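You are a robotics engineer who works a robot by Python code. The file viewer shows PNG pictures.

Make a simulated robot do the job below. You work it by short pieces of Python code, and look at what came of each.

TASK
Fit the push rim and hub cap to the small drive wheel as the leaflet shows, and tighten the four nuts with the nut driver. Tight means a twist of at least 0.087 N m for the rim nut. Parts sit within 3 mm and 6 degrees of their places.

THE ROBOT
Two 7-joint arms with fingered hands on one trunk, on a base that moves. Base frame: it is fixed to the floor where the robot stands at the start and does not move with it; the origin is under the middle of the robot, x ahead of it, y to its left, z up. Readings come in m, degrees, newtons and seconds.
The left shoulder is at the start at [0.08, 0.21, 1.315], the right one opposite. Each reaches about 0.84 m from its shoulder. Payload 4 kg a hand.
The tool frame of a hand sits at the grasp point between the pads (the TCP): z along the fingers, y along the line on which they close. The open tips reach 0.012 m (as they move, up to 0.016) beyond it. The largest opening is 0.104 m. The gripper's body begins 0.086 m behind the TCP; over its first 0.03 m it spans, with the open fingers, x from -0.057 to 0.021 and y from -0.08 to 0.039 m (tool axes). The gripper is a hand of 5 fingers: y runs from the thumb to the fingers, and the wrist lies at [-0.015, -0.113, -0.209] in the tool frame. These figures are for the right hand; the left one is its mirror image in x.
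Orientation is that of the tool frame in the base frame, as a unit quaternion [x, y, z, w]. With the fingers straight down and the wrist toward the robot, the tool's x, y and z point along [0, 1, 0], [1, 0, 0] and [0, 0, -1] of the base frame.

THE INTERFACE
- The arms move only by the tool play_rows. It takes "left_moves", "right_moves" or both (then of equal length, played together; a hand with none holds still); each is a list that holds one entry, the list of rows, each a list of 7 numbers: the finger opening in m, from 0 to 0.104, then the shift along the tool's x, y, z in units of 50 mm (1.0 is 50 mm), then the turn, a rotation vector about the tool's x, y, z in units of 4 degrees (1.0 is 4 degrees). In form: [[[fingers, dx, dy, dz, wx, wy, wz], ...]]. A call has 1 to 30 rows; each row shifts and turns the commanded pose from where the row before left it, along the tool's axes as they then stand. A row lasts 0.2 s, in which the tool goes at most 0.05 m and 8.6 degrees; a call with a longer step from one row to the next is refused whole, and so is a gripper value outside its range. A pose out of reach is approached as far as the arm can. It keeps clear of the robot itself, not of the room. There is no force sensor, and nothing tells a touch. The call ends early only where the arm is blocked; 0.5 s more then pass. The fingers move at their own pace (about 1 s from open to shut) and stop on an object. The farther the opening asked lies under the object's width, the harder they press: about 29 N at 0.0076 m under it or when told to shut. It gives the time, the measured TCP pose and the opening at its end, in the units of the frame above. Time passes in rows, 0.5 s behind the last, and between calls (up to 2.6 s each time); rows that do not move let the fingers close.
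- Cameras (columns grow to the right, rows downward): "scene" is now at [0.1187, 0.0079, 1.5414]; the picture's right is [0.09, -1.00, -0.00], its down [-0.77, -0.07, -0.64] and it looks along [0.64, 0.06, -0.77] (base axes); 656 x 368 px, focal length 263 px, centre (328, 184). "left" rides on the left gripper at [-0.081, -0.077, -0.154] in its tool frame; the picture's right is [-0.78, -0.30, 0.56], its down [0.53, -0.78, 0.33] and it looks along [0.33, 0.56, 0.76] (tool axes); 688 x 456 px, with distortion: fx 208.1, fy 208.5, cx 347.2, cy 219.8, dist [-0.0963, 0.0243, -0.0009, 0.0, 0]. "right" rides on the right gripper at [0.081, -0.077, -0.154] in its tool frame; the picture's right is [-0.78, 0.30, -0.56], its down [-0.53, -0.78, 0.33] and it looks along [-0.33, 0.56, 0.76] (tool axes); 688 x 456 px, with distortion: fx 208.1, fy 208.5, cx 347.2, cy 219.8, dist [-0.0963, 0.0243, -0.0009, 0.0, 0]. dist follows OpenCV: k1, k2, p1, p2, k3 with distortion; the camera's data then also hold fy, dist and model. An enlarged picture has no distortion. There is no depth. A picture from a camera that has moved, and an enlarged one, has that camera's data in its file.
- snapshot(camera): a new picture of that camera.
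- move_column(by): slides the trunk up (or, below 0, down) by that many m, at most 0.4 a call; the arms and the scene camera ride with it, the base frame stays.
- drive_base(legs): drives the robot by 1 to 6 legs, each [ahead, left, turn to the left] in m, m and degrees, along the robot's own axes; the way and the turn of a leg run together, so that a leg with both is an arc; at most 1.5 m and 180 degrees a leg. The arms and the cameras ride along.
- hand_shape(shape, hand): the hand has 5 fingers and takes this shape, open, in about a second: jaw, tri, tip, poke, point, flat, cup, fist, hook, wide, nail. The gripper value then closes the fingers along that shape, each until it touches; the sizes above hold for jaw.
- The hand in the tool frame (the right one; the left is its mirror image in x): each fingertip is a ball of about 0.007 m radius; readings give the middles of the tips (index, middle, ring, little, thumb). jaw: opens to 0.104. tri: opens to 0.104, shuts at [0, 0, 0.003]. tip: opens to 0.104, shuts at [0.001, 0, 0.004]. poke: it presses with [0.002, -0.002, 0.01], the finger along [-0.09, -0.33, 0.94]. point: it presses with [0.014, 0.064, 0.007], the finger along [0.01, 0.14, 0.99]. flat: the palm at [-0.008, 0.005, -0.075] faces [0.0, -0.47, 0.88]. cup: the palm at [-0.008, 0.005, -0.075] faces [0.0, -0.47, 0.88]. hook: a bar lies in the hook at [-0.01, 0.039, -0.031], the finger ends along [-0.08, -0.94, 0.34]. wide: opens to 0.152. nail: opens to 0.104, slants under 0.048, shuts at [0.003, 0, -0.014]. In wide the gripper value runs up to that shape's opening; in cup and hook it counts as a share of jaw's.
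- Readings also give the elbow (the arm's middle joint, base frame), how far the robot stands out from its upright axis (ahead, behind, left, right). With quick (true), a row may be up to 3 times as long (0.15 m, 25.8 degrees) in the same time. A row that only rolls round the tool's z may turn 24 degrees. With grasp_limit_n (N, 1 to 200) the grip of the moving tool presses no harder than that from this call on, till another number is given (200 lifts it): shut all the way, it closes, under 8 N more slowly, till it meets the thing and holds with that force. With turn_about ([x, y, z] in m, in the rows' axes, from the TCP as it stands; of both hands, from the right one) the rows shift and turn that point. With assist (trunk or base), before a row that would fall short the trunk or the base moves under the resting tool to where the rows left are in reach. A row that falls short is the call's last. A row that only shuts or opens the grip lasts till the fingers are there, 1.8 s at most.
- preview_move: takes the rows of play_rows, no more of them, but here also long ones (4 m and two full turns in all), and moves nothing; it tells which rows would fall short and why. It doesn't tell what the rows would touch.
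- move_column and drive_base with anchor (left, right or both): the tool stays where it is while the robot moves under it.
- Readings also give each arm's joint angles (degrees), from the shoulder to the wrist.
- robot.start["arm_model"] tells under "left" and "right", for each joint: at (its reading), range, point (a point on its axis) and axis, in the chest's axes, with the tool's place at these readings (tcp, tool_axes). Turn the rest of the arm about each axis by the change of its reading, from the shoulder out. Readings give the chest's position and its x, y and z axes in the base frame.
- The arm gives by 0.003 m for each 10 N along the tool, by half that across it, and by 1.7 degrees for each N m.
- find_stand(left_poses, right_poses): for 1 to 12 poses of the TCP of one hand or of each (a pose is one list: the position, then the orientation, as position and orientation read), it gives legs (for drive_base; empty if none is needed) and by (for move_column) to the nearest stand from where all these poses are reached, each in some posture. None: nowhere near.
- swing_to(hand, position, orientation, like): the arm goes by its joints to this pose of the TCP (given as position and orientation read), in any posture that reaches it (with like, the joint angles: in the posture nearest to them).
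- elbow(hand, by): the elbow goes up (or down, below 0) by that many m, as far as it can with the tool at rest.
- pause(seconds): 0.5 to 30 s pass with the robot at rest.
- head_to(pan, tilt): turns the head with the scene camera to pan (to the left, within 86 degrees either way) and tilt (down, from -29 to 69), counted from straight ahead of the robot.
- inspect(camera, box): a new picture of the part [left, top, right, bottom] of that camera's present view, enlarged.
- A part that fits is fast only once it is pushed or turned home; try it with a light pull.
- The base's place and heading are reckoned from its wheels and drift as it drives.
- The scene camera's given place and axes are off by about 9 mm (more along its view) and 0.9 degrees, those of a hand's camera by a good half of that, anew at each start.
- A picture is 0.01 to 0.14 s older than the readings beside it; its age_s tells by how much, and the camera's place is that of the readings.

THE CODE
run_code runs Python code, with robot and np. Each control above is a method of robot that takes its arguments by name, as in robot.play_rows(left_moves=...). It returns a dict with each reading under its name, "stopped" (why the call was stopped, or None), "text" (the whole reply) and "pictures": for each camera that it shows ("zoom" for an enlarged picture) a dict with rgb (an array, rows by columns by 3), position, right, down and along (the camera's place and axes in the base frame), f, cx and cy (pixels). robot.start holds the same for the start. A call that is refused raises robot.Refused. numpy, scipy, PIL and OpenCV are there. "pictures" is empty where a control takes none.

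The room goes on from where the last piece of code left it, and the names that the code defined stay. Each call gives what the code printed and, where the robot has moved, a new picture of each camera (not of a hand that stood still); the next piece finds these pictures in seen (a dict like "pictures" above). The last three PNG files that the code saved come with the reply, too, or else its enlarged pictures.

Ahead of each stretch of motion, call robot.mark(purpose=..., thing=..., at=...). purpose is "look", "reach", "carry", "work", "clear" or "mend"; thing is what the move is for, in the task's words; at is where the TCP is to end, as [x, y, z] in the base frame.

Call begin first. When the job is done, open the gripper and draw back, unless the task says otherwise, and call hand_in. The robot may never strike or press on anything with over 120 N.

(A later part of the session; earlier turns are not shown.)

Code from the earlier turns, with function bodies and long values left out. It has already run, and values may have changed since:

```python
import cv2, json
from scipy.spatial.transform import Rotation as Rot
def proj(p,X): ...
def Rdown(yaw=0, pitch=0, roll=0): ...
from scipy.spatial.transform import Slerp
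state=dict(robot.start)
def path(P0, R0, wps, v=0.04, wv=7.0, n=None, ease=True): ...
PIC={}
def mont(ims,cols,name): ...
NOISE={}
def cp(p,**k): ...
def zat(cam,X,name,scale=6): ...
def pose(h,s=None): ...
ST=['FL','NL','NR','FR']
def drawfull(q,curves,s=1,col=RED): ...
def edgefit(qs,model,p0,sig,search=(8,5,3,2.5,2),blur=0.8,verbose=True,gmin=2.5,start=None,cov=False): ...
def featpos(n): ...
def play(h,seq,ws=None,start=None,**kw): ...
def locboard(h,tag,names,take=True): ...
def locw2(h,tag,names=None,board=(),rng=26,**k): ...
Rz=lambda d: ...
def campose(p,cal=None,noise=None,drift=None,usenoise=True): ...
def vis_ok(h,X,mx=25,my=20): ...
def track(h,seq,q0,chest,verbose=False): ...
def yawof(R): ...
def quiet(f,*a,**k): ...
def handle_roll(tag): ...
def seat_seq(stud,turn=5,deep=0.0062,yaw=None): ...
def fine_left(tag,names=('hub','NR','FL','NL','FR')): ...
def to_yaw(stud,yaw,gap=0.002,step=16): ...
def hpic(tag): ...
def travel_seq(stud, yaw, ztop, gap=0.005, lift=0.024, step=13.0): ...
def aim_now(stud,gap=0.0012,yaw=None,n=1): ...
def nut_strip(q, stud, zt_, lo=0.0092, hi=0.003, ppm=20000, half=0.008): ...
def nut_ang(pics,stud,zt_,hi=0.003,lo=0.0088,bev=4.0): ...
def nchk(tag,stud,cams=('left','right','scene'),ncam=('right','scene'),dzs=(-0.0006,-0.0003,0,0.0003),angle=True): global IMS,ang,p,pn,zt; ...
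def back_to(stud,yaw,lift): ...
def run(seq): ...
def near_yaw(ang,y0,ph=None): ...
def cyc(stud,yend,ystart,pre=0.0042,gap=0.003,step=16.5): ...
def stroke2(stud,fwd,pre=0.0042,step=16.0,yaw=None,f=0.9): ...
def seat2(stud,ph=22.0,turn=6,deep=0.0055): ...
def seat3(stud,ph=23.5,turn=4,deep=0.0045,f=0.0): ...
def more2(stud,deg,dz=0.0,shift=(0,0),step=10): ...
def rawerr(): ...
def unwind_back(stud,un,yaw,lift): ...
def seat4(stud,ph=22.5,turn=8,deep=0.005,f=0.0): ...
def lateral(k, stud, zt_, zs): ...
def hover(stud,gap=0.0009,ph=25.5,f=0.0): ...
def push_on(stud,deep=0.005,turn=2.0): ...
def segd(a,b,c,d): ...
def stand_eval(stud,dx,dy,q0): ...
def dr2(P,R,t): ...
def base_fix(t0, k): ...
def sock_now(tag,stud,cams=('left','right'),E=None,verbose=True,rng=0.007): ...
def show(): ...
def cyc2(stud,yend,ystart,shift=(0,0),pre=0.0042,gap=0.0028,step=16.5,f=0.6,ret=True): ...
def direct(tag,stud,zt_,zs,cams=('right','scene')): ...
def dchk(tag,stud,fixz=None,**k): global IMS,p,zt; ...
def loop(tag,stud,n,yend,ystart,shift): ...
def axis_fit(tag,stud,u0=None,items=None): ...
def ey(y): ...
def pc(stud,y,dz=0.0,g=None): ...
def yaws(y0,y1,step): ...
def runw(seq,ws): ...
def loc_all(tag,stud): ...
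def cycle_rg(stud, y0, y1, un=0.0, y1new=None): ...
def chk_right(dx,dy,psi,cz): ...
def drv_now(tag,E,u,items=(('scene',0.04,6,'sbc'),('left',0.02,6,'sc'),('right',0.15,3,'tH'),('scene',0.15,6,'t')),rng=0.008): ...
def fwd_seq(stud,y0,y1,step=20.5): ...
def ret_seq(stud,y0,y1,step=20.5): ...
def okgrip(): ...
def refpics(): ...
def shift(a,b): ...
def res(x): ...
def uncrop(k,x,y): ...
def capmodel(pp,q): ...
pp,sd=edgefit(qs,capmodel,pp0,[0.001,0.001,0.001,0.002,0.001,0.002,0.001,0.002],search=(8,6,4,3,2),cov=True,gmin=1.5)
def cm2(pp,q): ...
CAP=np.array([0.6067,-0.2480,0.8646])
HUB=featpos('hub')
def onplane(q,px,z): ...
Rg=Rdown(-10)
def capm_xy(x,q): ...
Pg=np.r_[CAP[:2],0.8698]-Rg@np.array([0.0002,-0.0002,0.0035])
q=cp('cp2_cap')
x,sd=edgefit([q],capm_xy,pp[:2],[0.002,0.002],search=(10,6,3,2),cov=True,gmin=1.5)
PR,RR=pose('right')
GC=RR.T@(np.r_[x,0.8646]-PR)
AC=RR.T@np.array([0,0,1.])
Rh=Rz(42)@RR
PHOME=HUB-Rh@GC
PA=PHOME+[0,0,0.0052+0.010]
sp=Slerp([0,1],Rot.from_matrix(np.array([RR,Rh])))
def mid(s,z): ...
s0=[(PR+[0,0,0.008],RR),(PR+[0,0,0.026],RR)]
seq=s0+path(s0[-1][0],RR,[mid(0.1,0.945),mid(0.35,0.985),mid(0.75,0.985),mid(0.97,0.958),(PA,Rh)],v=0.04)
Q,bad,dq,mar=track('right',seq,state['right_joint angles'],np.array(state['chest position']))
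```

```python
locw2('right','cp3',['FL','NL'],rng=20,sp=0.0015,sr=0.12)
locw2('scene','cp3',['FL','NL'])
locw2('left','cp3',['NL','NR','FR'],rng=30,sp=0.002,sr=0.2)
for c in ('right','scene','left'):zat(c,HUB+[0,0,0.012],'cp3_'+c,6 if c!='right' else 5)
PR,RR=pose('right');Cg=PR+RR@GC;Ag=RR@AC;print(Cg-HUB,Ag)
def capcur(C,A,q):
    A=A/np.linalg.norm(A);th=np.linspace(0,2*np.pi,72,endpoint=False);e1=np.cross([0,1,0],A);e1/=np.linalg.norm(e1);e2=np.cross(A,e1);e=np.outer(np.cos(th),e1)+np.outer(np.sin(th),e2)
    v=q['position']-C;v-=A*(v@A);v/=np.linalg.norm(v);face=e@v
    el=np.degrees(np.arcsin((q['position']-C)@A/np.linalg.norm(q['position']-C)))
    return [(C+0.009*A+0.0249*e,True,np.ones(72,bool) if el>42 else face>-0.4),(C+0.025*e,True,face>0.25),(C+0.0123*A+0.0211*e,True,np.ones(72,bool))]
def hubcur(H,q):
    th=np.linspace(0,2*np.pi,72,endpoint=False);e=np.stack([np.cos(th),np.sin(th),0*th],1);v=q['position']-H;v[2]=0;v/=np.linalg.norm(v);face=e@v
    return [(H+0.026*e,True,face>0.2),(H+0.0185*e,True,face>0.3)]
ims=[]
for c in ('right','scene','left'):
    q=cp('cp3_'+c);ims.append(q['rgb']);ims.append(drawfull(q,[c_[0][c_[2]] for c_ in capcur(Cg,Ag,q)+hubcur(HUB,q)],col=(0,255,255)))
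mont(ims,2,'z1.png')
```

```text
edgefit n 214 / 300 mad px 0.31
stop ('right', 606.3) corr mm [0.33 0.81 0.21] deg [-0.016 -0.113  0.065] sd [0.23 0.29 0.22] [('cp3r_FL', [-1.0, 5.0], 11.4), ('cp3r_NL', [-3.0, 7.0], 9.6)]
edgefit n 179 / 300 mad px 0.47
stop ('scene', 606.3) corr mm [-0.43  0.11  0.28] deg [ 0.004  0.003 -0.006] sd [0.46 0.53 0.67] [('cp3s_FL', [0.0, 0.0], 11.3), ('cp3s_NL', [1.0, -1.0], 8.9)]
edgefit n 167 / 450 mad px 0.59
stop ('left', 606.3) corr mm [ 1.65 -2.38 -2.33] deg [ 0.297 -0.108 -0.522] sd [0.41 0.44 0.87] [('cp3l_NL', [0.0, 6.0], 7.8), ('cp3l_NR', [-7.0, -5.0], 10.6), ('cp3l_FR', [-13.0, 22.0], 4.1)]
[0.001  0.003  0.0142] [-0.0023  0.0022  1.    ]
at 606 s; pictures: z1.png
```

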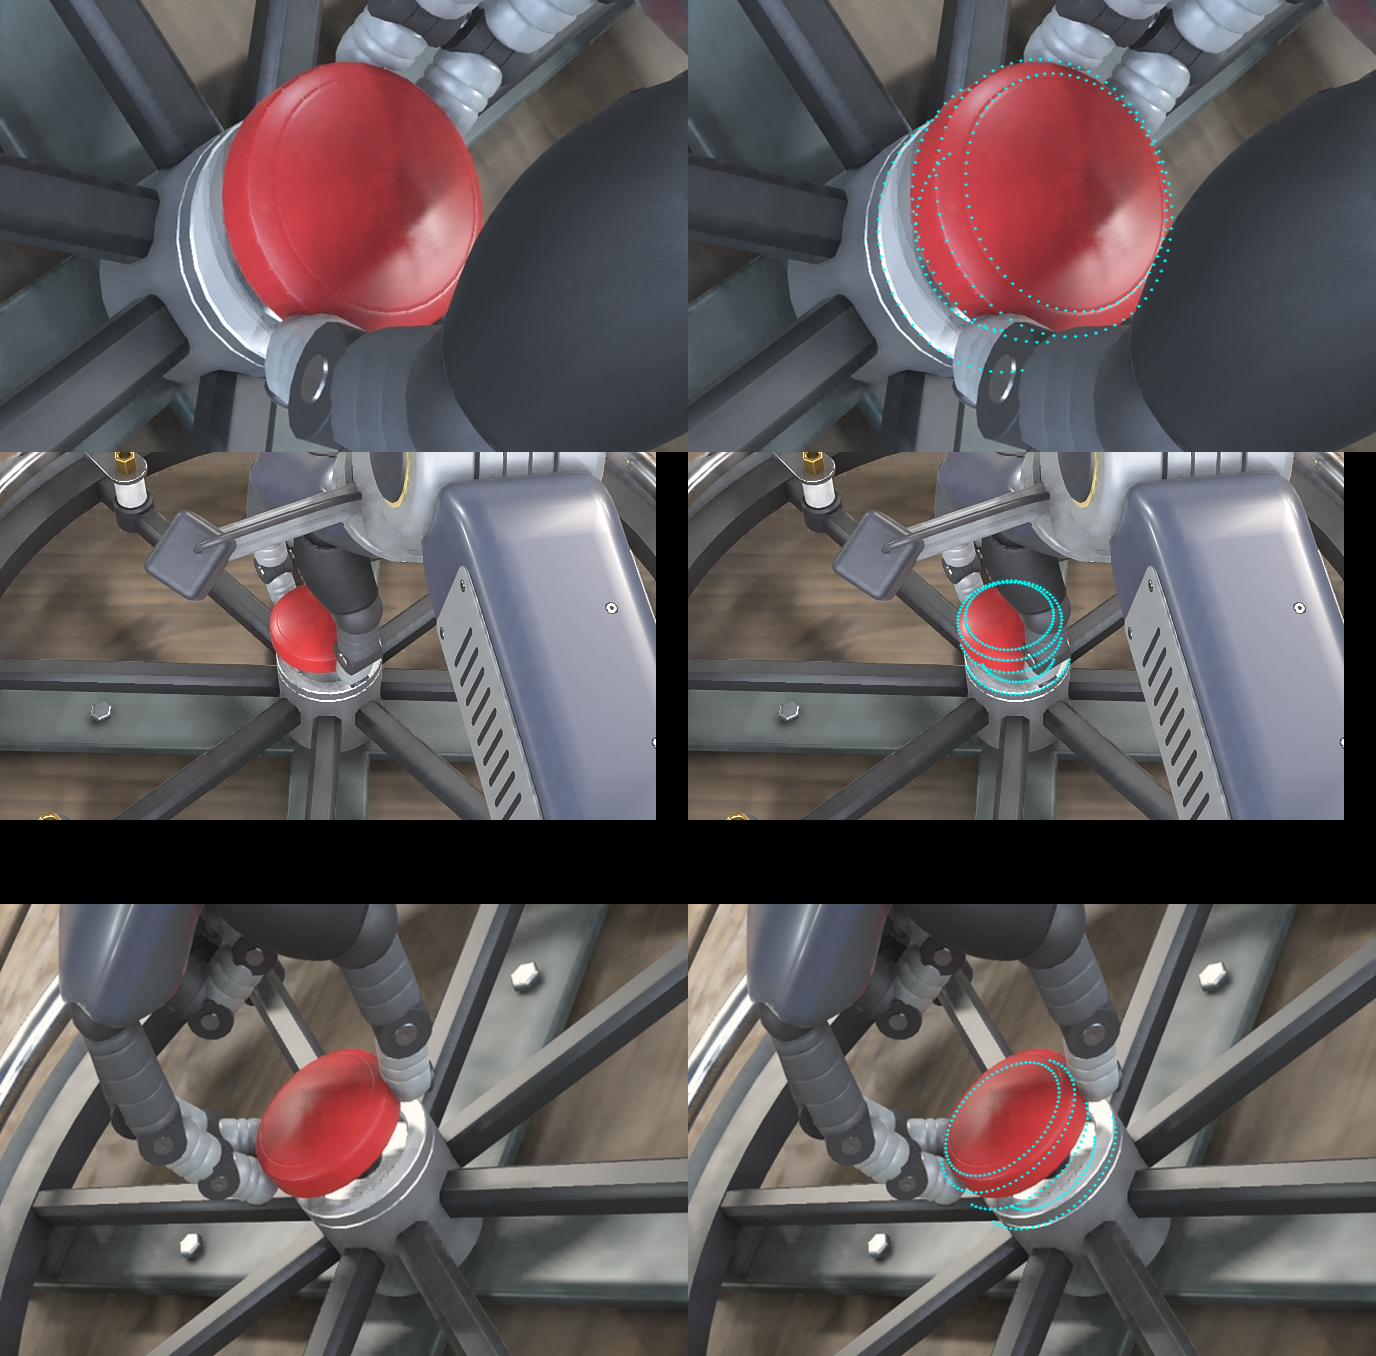

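```python
NOISE.pop(('left',state['t']),None)
locw2('left','cp3',['NL','NR'],rng=20,sp=0.0015,sr=0.12)
def unhid(q,X,cam):
    # keep points whose neighbourhood is not on the hand: tested by distance to the fingertips in the picture
    return np.ones(len(X),bool)
def fitcap(tag,C,A,cams=('right','scene','left'),rec=False,show=True,search=(10,6,4,2.5,2)):
    qs=[dict(cp(tag+'_'+c),idx=i) for i,c in enumerate(cams)]
    masks={}
    for q in qs:
        im=q['rgb'].astype(float);red=((im[...,0]-np.maximum(im[...,1],im[...,2]))>35).astype(np.uint8)
        masks[q['idx']]=cv2.dilate(red,np.ones((7,7),np.uint8))
    def model(x,q):
        off=q['right']*x[5+2*q['idx']]+q['down']*x[6+2*q['idx']]
        cs=capcur(x[:3]+off,np.r_[x[3:5],1],q);out=[]
        for X,cl,m in cs:
            uv=np.round(proj(q,X)).astype(int);uv[:,0]=uv[:,0].clip(0,q['rgb'].shape[1]-1);uv[:,1]=uv[:,1].clip(0,q['rgb'].shape[0]-1)
            out.append((X,cl,m&(masks[q['idx']][uv[:,1],uv[:,0]]>0)))
        return out+hubcur(HUB+off,q)[:2 if rec else 1]
    x0=np.r_[C,A[:2]/A[2],np.zeros(2*len(qs))]
    x,sd=edgefit(qs,model,x0,np.r_[0.002,0.002,0.002,0.04,0.04,[0.0006]*2*len(qs)],search=search,cov=True,gmin=1.5)
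    print('cap-hub mm',((x[:3]-HUB)*1000).round(2),'tilt deg',np.degrees(x[3:5]).round(2),'sd',(sd[:3]*1000).round(2),np.degrees(sd[3:5]).round(2),'offs',(x[5:]*1000).round(2))
    if show:
        ims=[]
        for q in qs:
            uv=proj(q,HUB+[0,0,0.008]);h=int(q['f']*0.05/np.linalg.norm(q['position']-HUB));s=600/(2*h)
            im=drawfull(q,[c[0][c[2]] for c in model(x,q)],s=s,col=(0,255,255));u,v=(uv*s).astype(int)
            ims.append(np.pad(im,((300,300),(300,300),(0,0)))[v:v+600,u:u+600])
        mont(ims,3,'z1.png')
    return x[:3],np.r_[x[3:5],1]/np.linalg.norm(np.r_[x[3:5],1])
C1,A1_=fitcap('cp3',Cg,Ag)
PR,RR=pose('right');print('in hand',RR.T@(C1-PR)*1000,RR.T@A1_,GC*1000,AC)
```

```text
edgefit n 134 / 300 mad px 0.66
stop ('left', 606.3) corr mm [ 0.59 -1.32 -0.05] deg [ 0.117 -0.013 -0.219] sd [0.61 0.37 0.7 ] [('cp3l_NL', [0.0, 6.0], 7.7), ('cp3l_NR', [-7.0, -5.0], 10.6)]
edgefit n 354 / 864 mad px 0.44
cap-hub mm [ 1.22  2.75 13.22] tilt deg [-0.26  1.46] sd [0.2  0.11 0.24] [0.28 0.33] offs [-0.02  0.08 -0.22 -0.07 -0.27  0.69]
in hand [ 1.0801 -0.1237  8.7602] [ 0.0232  0.0028 -0.9997] [ 1.4487 -0.154   7.7997] [ 0.0022 -0.0077 -1.    ]
at 606 s; pictures: z1.png
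```

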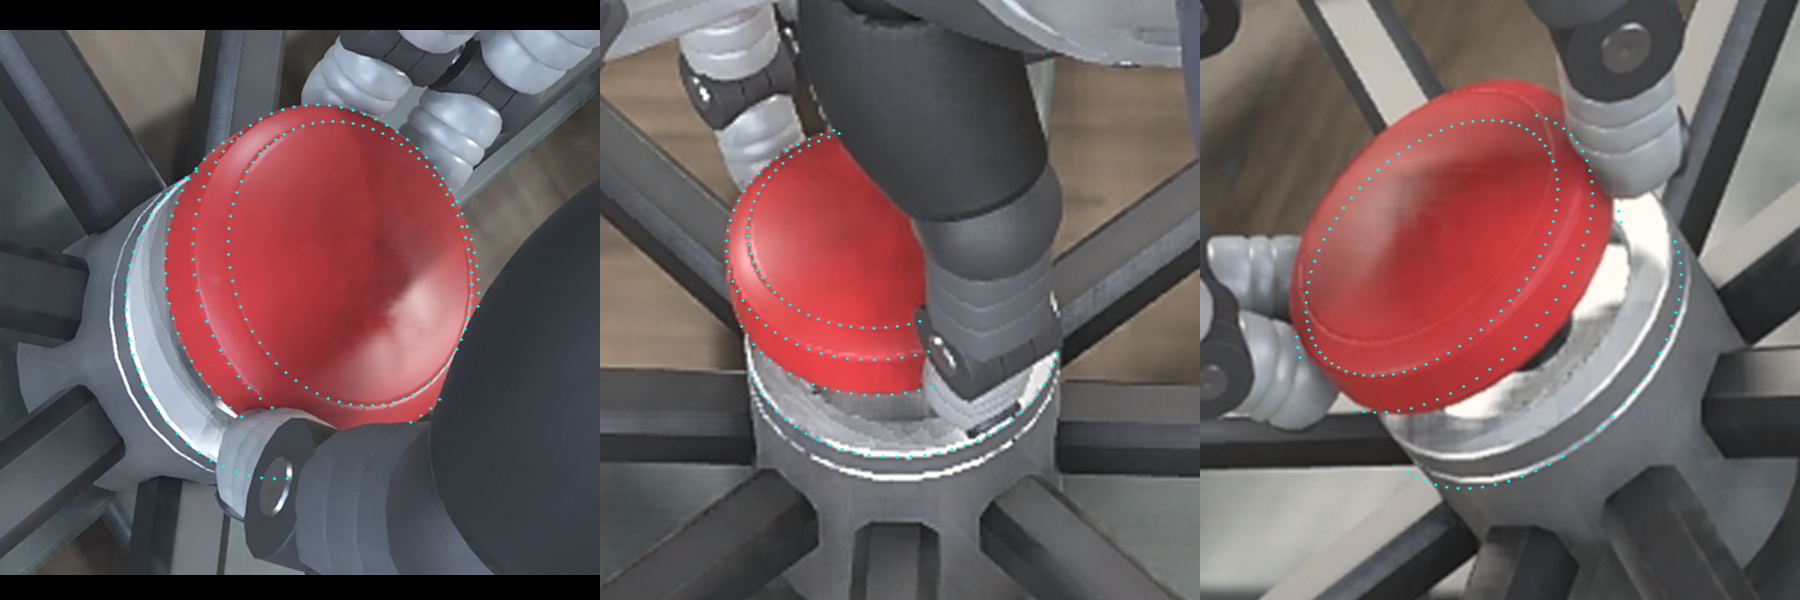

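```python
nz=NOISE[('left',state['t'])];q=cp('cp3_left');print(nz)
d0=-q['down']*0.0052*(-1)   # move the camera so that the model rises in the picture
NOISE[('left',state['t'])]=np.r_[nz[:3]+q['down']*0.0050+q['right']*0.0003,nz[3:]]
C1,A1_=fitcap('cp3',C1,A1_,search=(6,4,2.5,2))
PR,RR=pose('right');print('in hand',RR.T@(C1-PR)*1000,RR.T@A1_,GC*1000,AC)
C2,A2_=fitcap('cp3',C1,A1_,cams=('right','scene'),search=(6,4,2.5,2),show=False)
```

```text
[ 0.0006 -0.0013 -0.      0.002  -0.0002 -0.0038]
edgefit n 434 / 864 mad px 0.44
cap-hub mm [ 0.88  2.77 13.71] tilt deg [0.14 0.83] sd [0.17 0.11 0.2 ] [0.23 0.27] offs [-0.05  0.02 -0.18  0.   -1.01  1.23]
in hand [ 1.2866 -0.4089  8.2794] [ 0.0101  0.0029 -0.9999] [ 1.4487 -0.154   7.7997] [ 0.0022 -0.0077 -1.    ]
edgefit n 268 / 576 mad px 0.34
cap-hub mm [ 0.85  2.73 13.68] tilt deg [0.15 1.21] sd [0.23 0.11 0.3 ] [0.3  0.35] offs [-0.03  0.02 -0.2  -0.01]
at 606 s; pictures: z1.png
```

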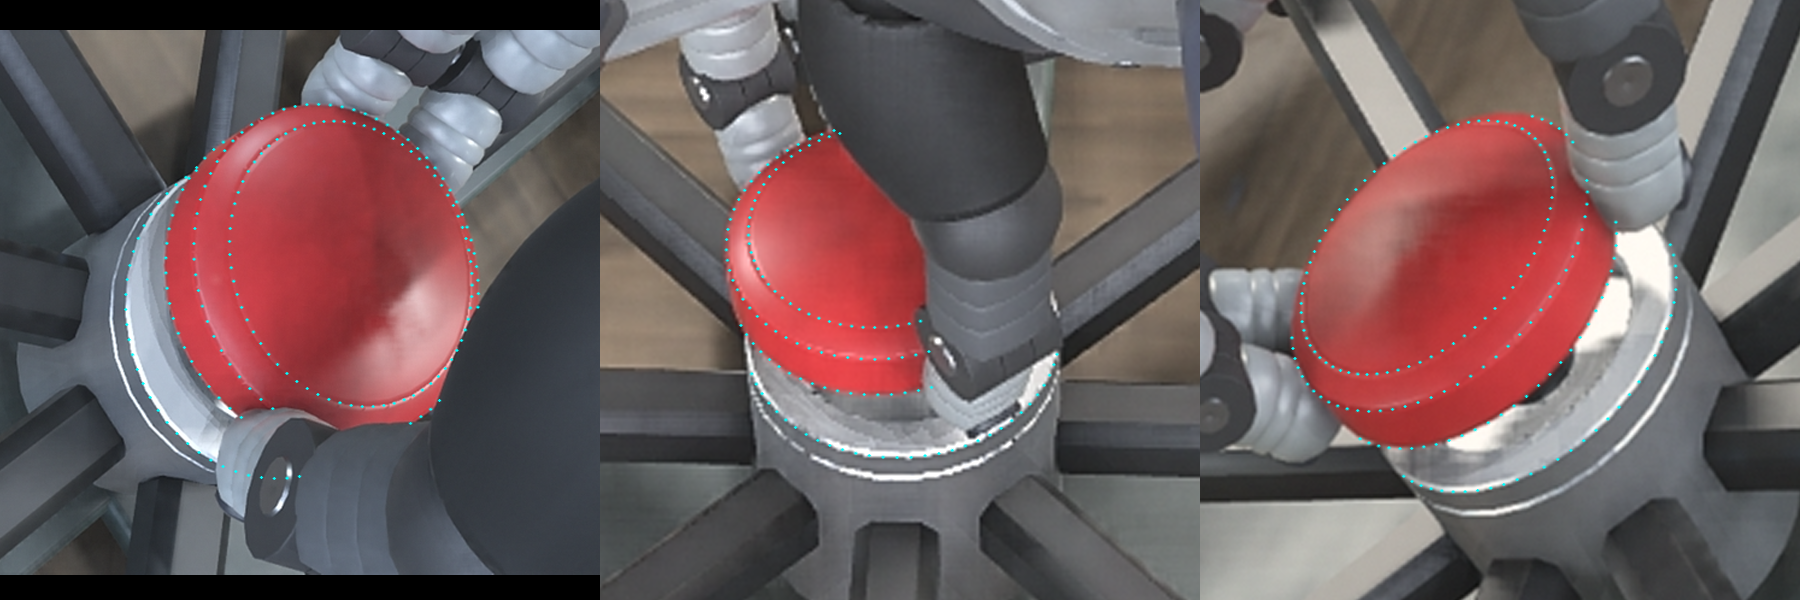

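```python
PR,RR=pose('right');GC=RR.T@(C1-PR);AC=RR.T@A1_
Rh=Rot.from_rotvec(np.cross(A1_,[0,0,1])).as_matrix()@RR
Pt=HUB+[0,0,0.0068]-Rh@GC
r=play('right',[(np.r_[Pt[:2],(PR[2]+Pt[2])/2],Rh),(Pt,Rh)],[0.0]*2)
def look_cap(tag,inhand=True,C=None):
    quiet(locw2,'right',tag,['FL','NL'],rng=20,sp=0.0015,sr=0.12);quiet(locw2,'scene',tag,['FL','NL'])
    for c in ('right','scene','left'):zat(c,HUB+[0,0,0.012],tag+'_'+c,6 if c!='right' else 5)
    PR,RR=pose('right');Cg=PR+RR@GC;Ag=RR@AC;print('by the hand',((Cg-HUB)*1000).round(2),np.degrees(Ag[:2]).round(2),'w',state['right_width'],[state['right_fingertips'][i] for i in (0,1,4)],'t',state['t'])
    if not inhand:Cg=C;Ag=np.array([0,0,1.])
    # the left hand is parked: reuse its corrected camera pose
    q0=cp('cp3_left');P0=q0['position'];R0=np.stack([q0['right'],q0['down'],q0['along']],1)
    P1,R1=campose(PIC[tag+'_left'],usenoise=False);NOISE[('left',state['t'])]=np.r_[P0-P1,Rot.from_matrix(R0@R1.T).as_rotvec()]
    return fitcap(tag,Cg,Ag,search=(8,6,4,2.5,2))
C1,A1_=look_cap('cp4')
```

```text
by the hand [ 0.48 -0.77  6.61] [-0.23 -0.15] w 0.0392 [[0.0084, 0.0269, 0.0038], [-0.0092, 0.0259, 0.0038], [0.0, -0.03, 0.0031]] t 606.9
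edgefit n 428 / 864 mad px 0.47
cap-hub mm [ 0.53 -0.59  6.43] tilt deg [-0.26 -0.1 ] sd [0.17 0.11 0.2 ] [0.23 0.27] offs [ 0.12  0.06 -0.18  0.13 -0.94  1.32]
at 607 s; pictures: scene, right, z1.png
```

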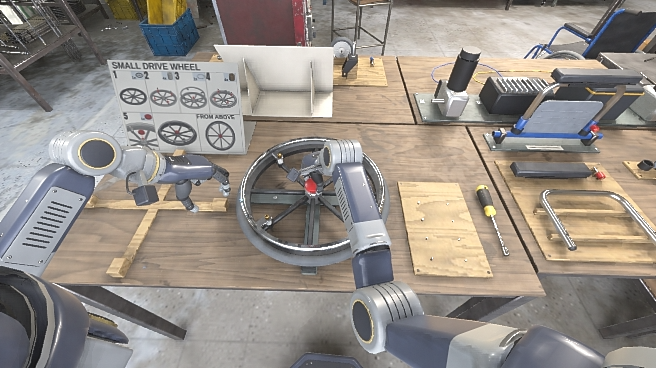

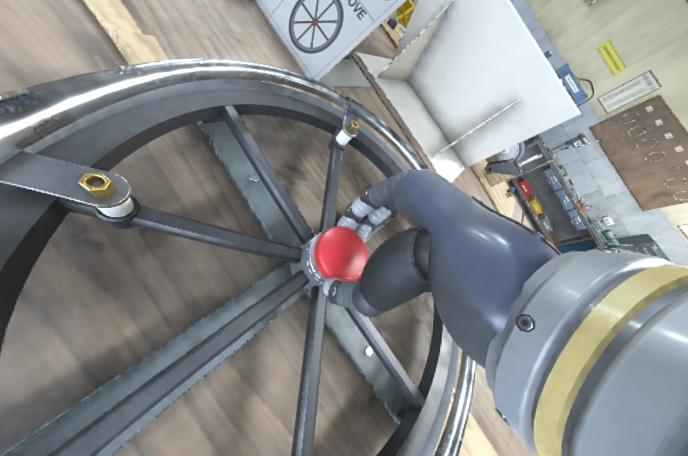

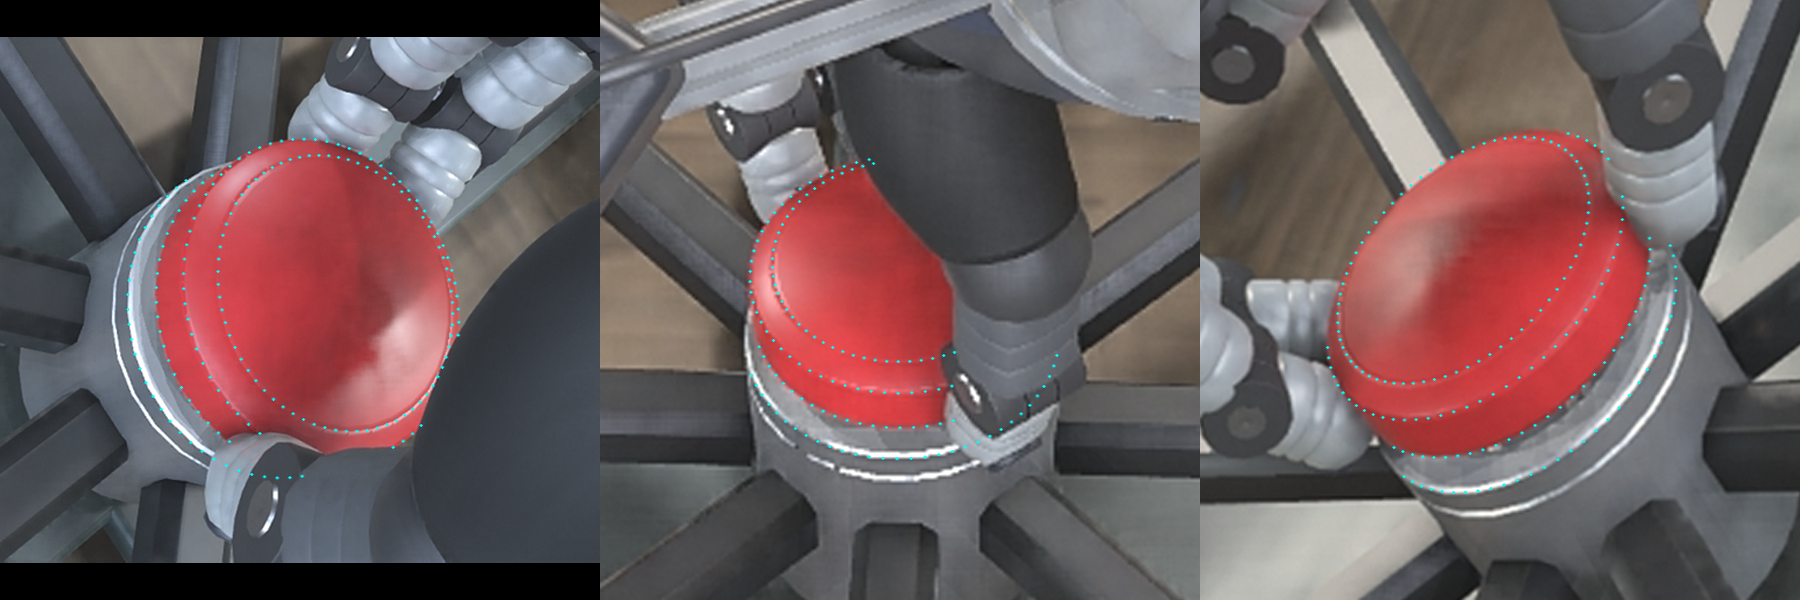

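```python
PR,RR=pose('right');d=HUB-C1
Pt=PR+d+[0,0,-0.0015]
r=play('right',[(np.r_[Pt[:2],PR[2]-0.002],RR),(np.r_[Pt[:2],PR[2]-0.005],RR),(Pt,RR)],[0.0]*3)
PCMD=Pt.copy()
C1,A1_=look_cap('cp5');print((pose('right')[0]-Pt)*1000)
```

```text
by the hand [ 0.3  -0.32  2.98] [-0.61 -0.55] w 0.0394 [[0.0084, 0.0269, 0.0038], [-0.0088, 0.0259, 0.0029], [0.0, -0.03, 0.0031]] t 607.8
edgefit n 406 / 864 mad px 0.36
cap-hub mm [ 0.01 -0.4   3.51] tilt deg [-1.4   0.23] sd [0.18 0.11 0.2 ] [0.24 0.28] offs [-0.08  0.16 -0.28  0.14 -1.12  1.24]
[ 0.2922 -0.2002  4.3047]
at 608 s; pictures: scene, right, z1.png
```

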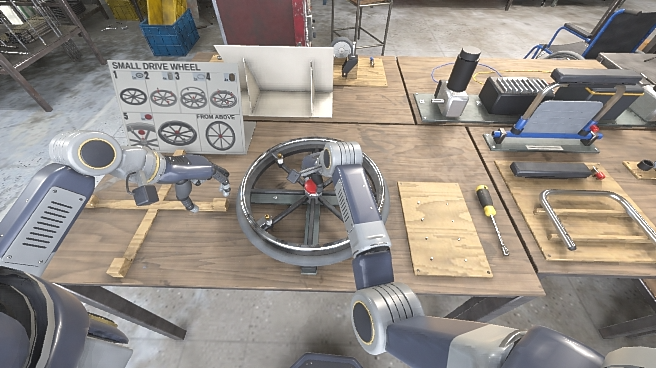

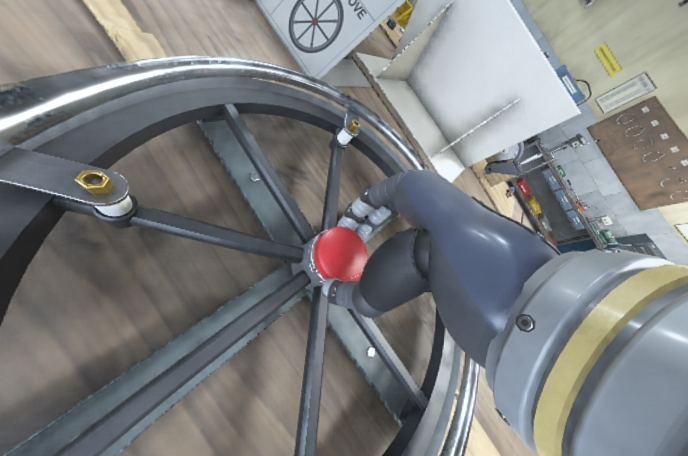

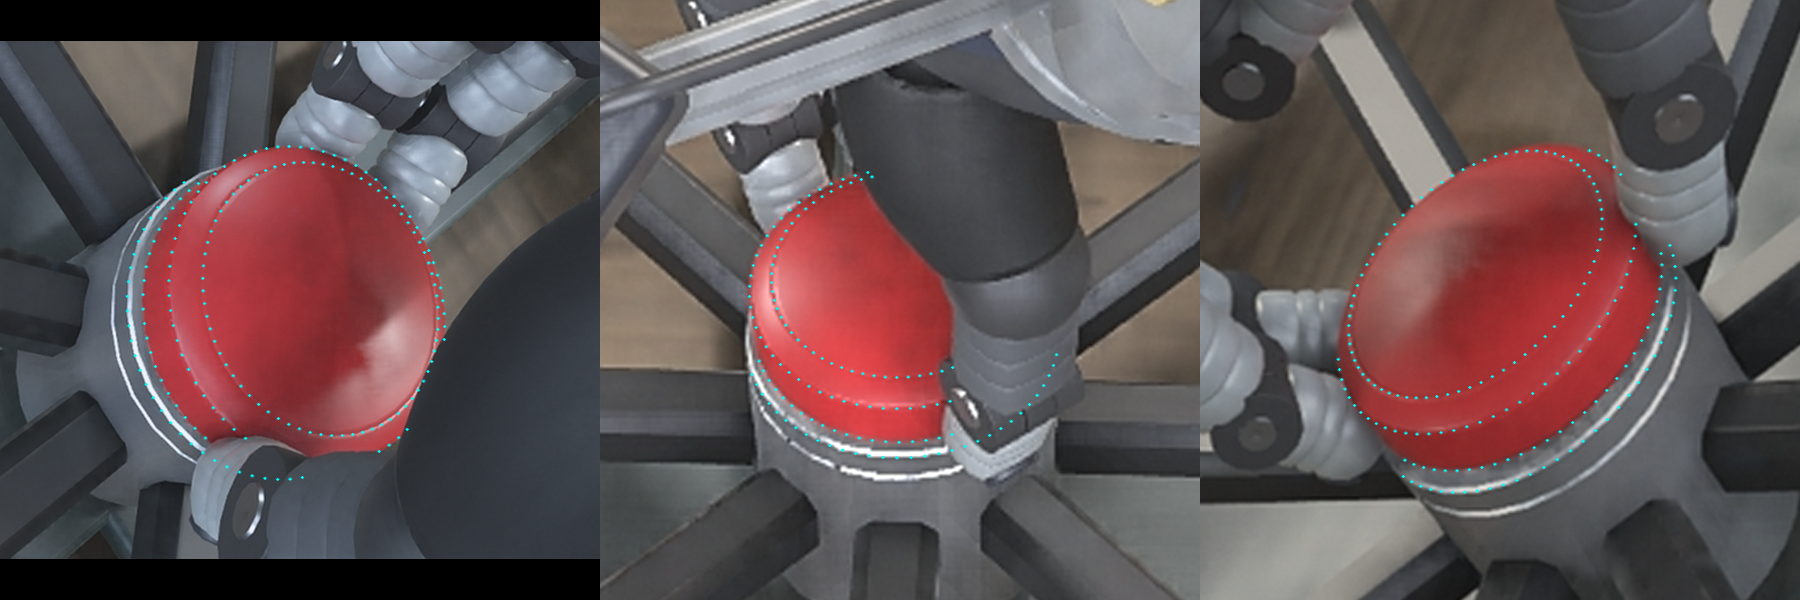

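```python
PR,RR=pose('right');Rp=Rdown(yawof(RR))
Ptop=np.r_[HUB[:2],0.949]
robot.mark(purpose='work',thing='hub cap',at=[float(HUB[0]),float(HUB[1]),0.937])
# the commanded pose lies 4 mm under the measured one
st=(PCMD.copy(),RR)
P1=PCMD+[0,0,0.004]
r=play('right',[(P1,RR),(P1+[0,0,0.008],RR),(Ptop,Rp),(Ptop,Rp)],[0.058,0.058,0.058,0.0],start=st)
print(pose('right')[0]-Ptop)
C1,A1_=look_cap('cp6',inhand=False,C=C1);print((pose('right')[0]-Ptop)*1000)
```

```text
[-0.0004 -0.0023 -0.0001]
by the hand [-0.72  0.1  26.85] [0.56 0.87] w 0.0 [[0.0081, 0.002, 0.0043], [-0.0099, 0.0011, 0.0022], [0.0004, -0.005, 0.0018]] t 611.2
edgefit n 465 / 864 mad px 0.53
cap-hub mm [ 0.39 -0.42 -0.78] tilt deg [-0.58  0.24] sd [0.16 0.12 0.23] [0.36 0.35] offs [ 0.68 -0.34 -0.61 -0.87 -1.83  0.57]
[ 0.418  -0.7251 -0.0242]
at 611 s; pictures: scene, right, z1.png
```

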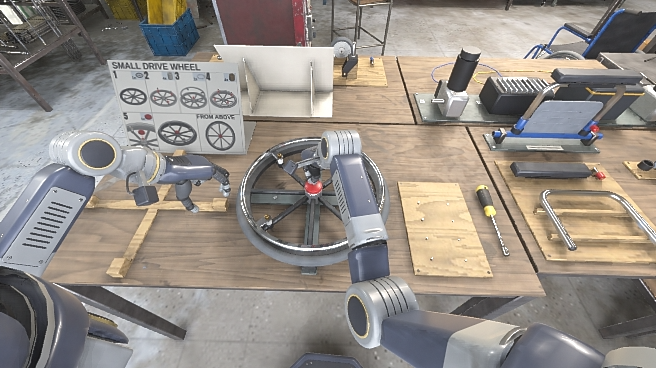

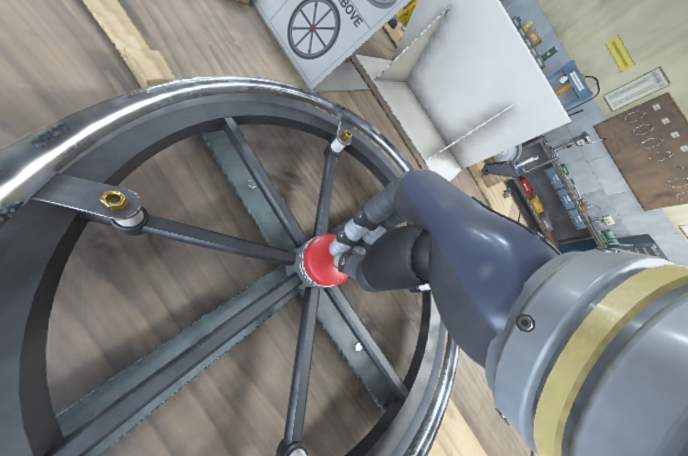

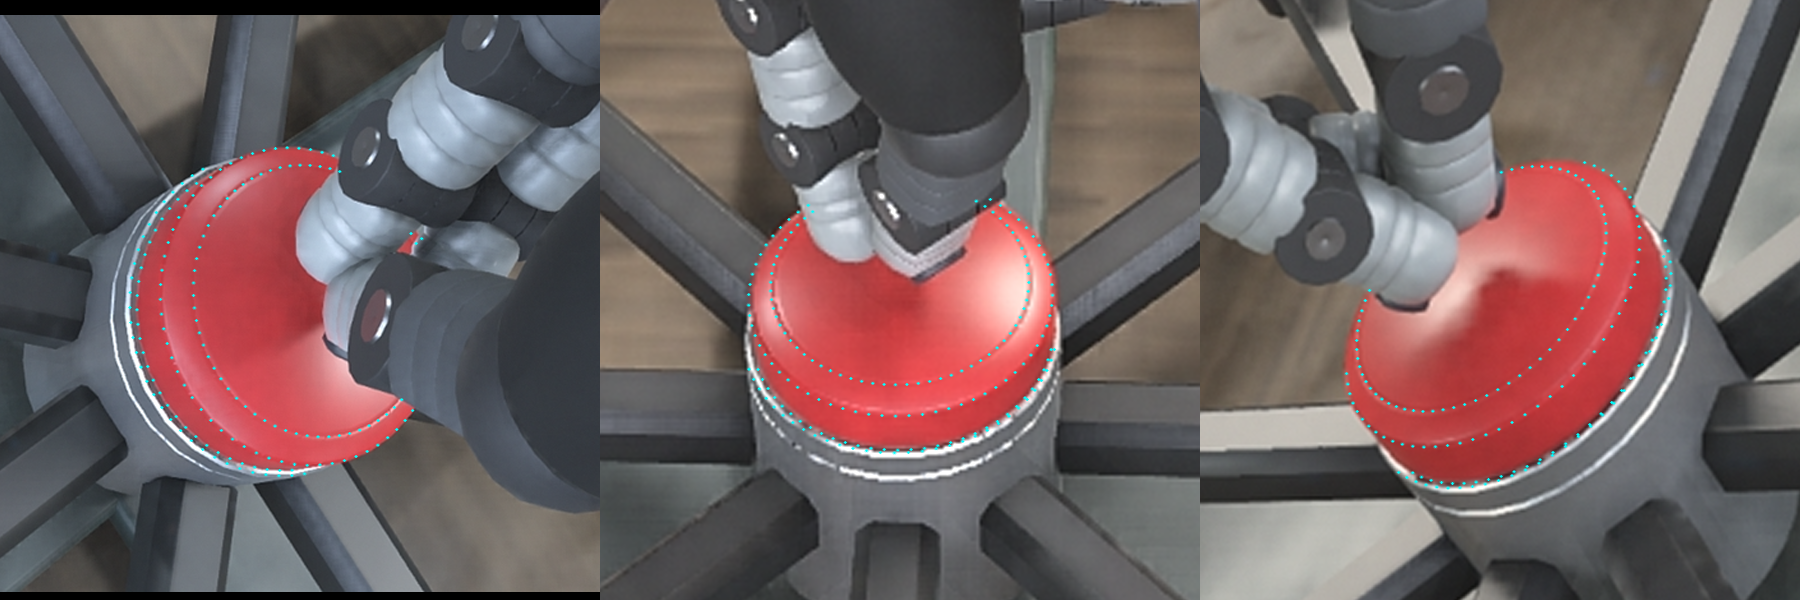

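```python
PR,RR=pose('right')
Pp=np.r_[HUB[:2]+RR[:2,1]*0.0007,0.9295]
r=play('right',[(np.r_[Pp[:2],0.940],RR),(np.r_[Pp[:2],0.935],RR),(Pp,RR),(Pp,RR)],[0.0]*4)
PCMD=Pp.copy()
C1,A1_=look_cap('cp7',inhand=False,C=HUB+[0,0,0.0005]);print((pose('right')[0]-Pp)*1000)
ims=[]
for c in ('scene','left'):
    for tg in ('cp6','cp7'):
        q=cp(f'{tg}_{c}');uv=proj(q,HUB+[0,0,0.002]);h=int(q['f']*0.036/np.linalg.norm(q['position']-HUB));u,v=uv.astype(int)
        ims.append(cv2.resize(q['rgb'][v-h:v+h,u-h:u+h],(700,700),interpolation=cv2.INTER_CUBIC))
mont(ims,2,'z2.png')
```

```text
by the hand [ 0.51  2.33 16.7 ] [-0.14  0.31] w 0.0 [[0.0075, 0.001, 0.0032], [-0.0099, 0.0011, 0.0022], [-0.0017, -0.0026, 0.0024]] t 612.5
edgefit n 434 / 864 mad px 0.51
cap-hub mm [-0.69  0.1  -0.17] tilt deg [-0.19  0.36] sd [0.19 0.13 0.24] [0.43 0.37] offs [ 0.47 -0.36 -0.01 -1.14 -2.71  1.15]
[0.9546 1.0497 9.3288]
at 612 s; pictures: scene, right, z1.png, z2.png
```

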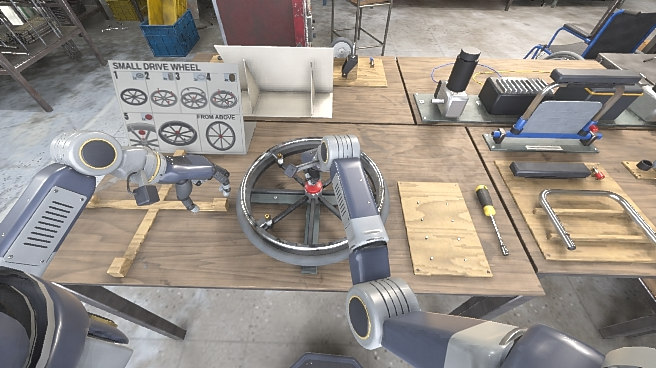

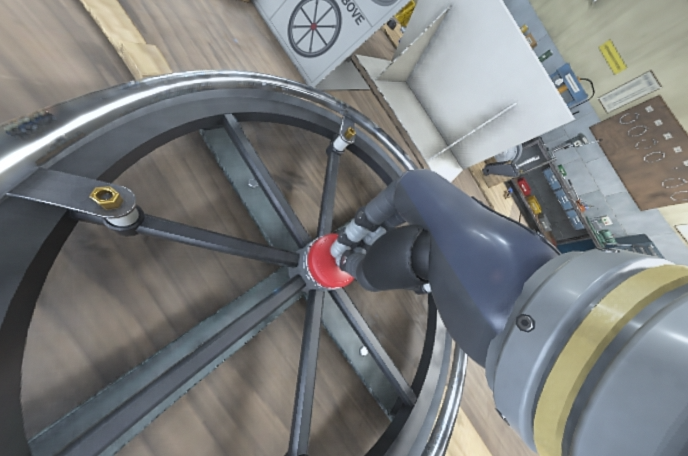

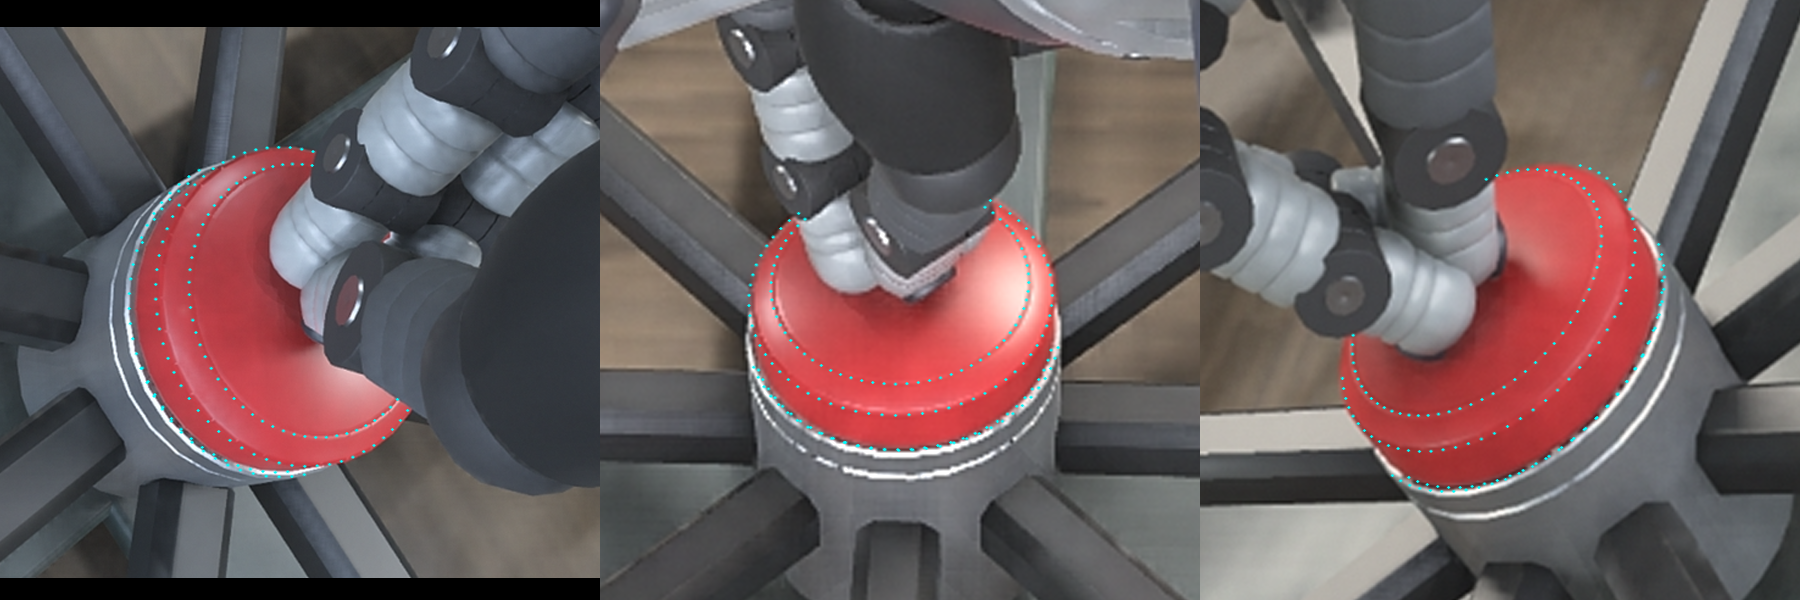

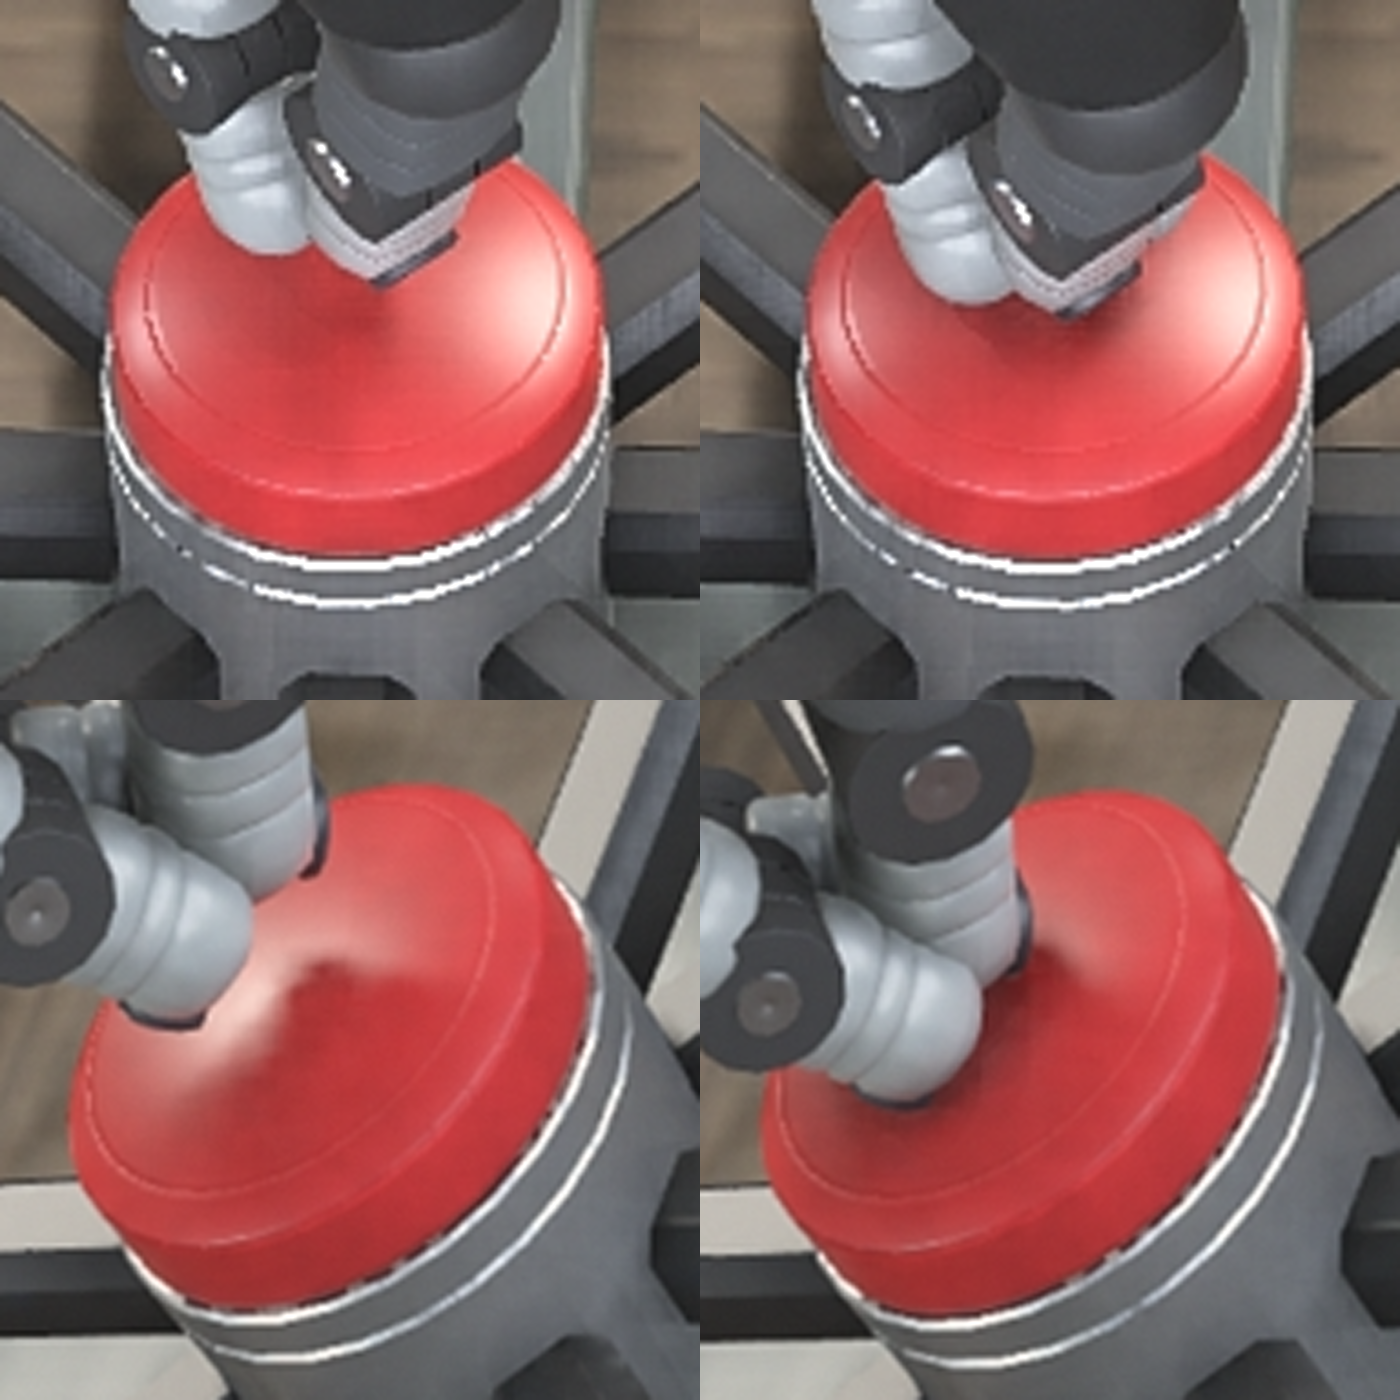

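```python
PR,RR=pose('right');Rp=Rdown(yawof(RR))
Pq=np.r_[HUB[:2]+[0,0.0003],HUB[2]+0.0068+0.0038]
st=(PCMD.copy(),RR)
Pu=np.r_[Pq[:2],0.945]
seq=[(np.r_[Pq[:2],0.939],Rp),(Pu,Rp),(Pu,Rp),(np.r_[Pq[:2],0.934],Rp),(Pq,Rp)]
r=play('right',seq,[0.0,0.0,0.06,0.06,0.058],start=st)
C1,A1_=look_cap('cp8',inhand=False,C=HUB+[0,0,0.0005]);print((pose('right')[0]-Pq)*1000)
```

```text
by the hand [-1.28  0.84  2.61] [0.49 1.55] w 0.0582 [[0.0074, 0.0369, 0.0042], [-0.0089, 0.0372, 0.0044], [0.0001, -0.0383, 0.0031]] t 614.7
edgefit n 426 / 864 mad px 0.48
cap-hub mm [-0.29  0.15 -0.3 ] tilt deg [-0.32  0.07] sd [0.19 0.13 0.22] [0.24 0.28] offs [ 1.05 -0.25 -0.24 -0.86 -1.77  0.72]
[-0.1479 -0.1928  0.2955]
at 615 s; pictures: scene, right, z1.png
```

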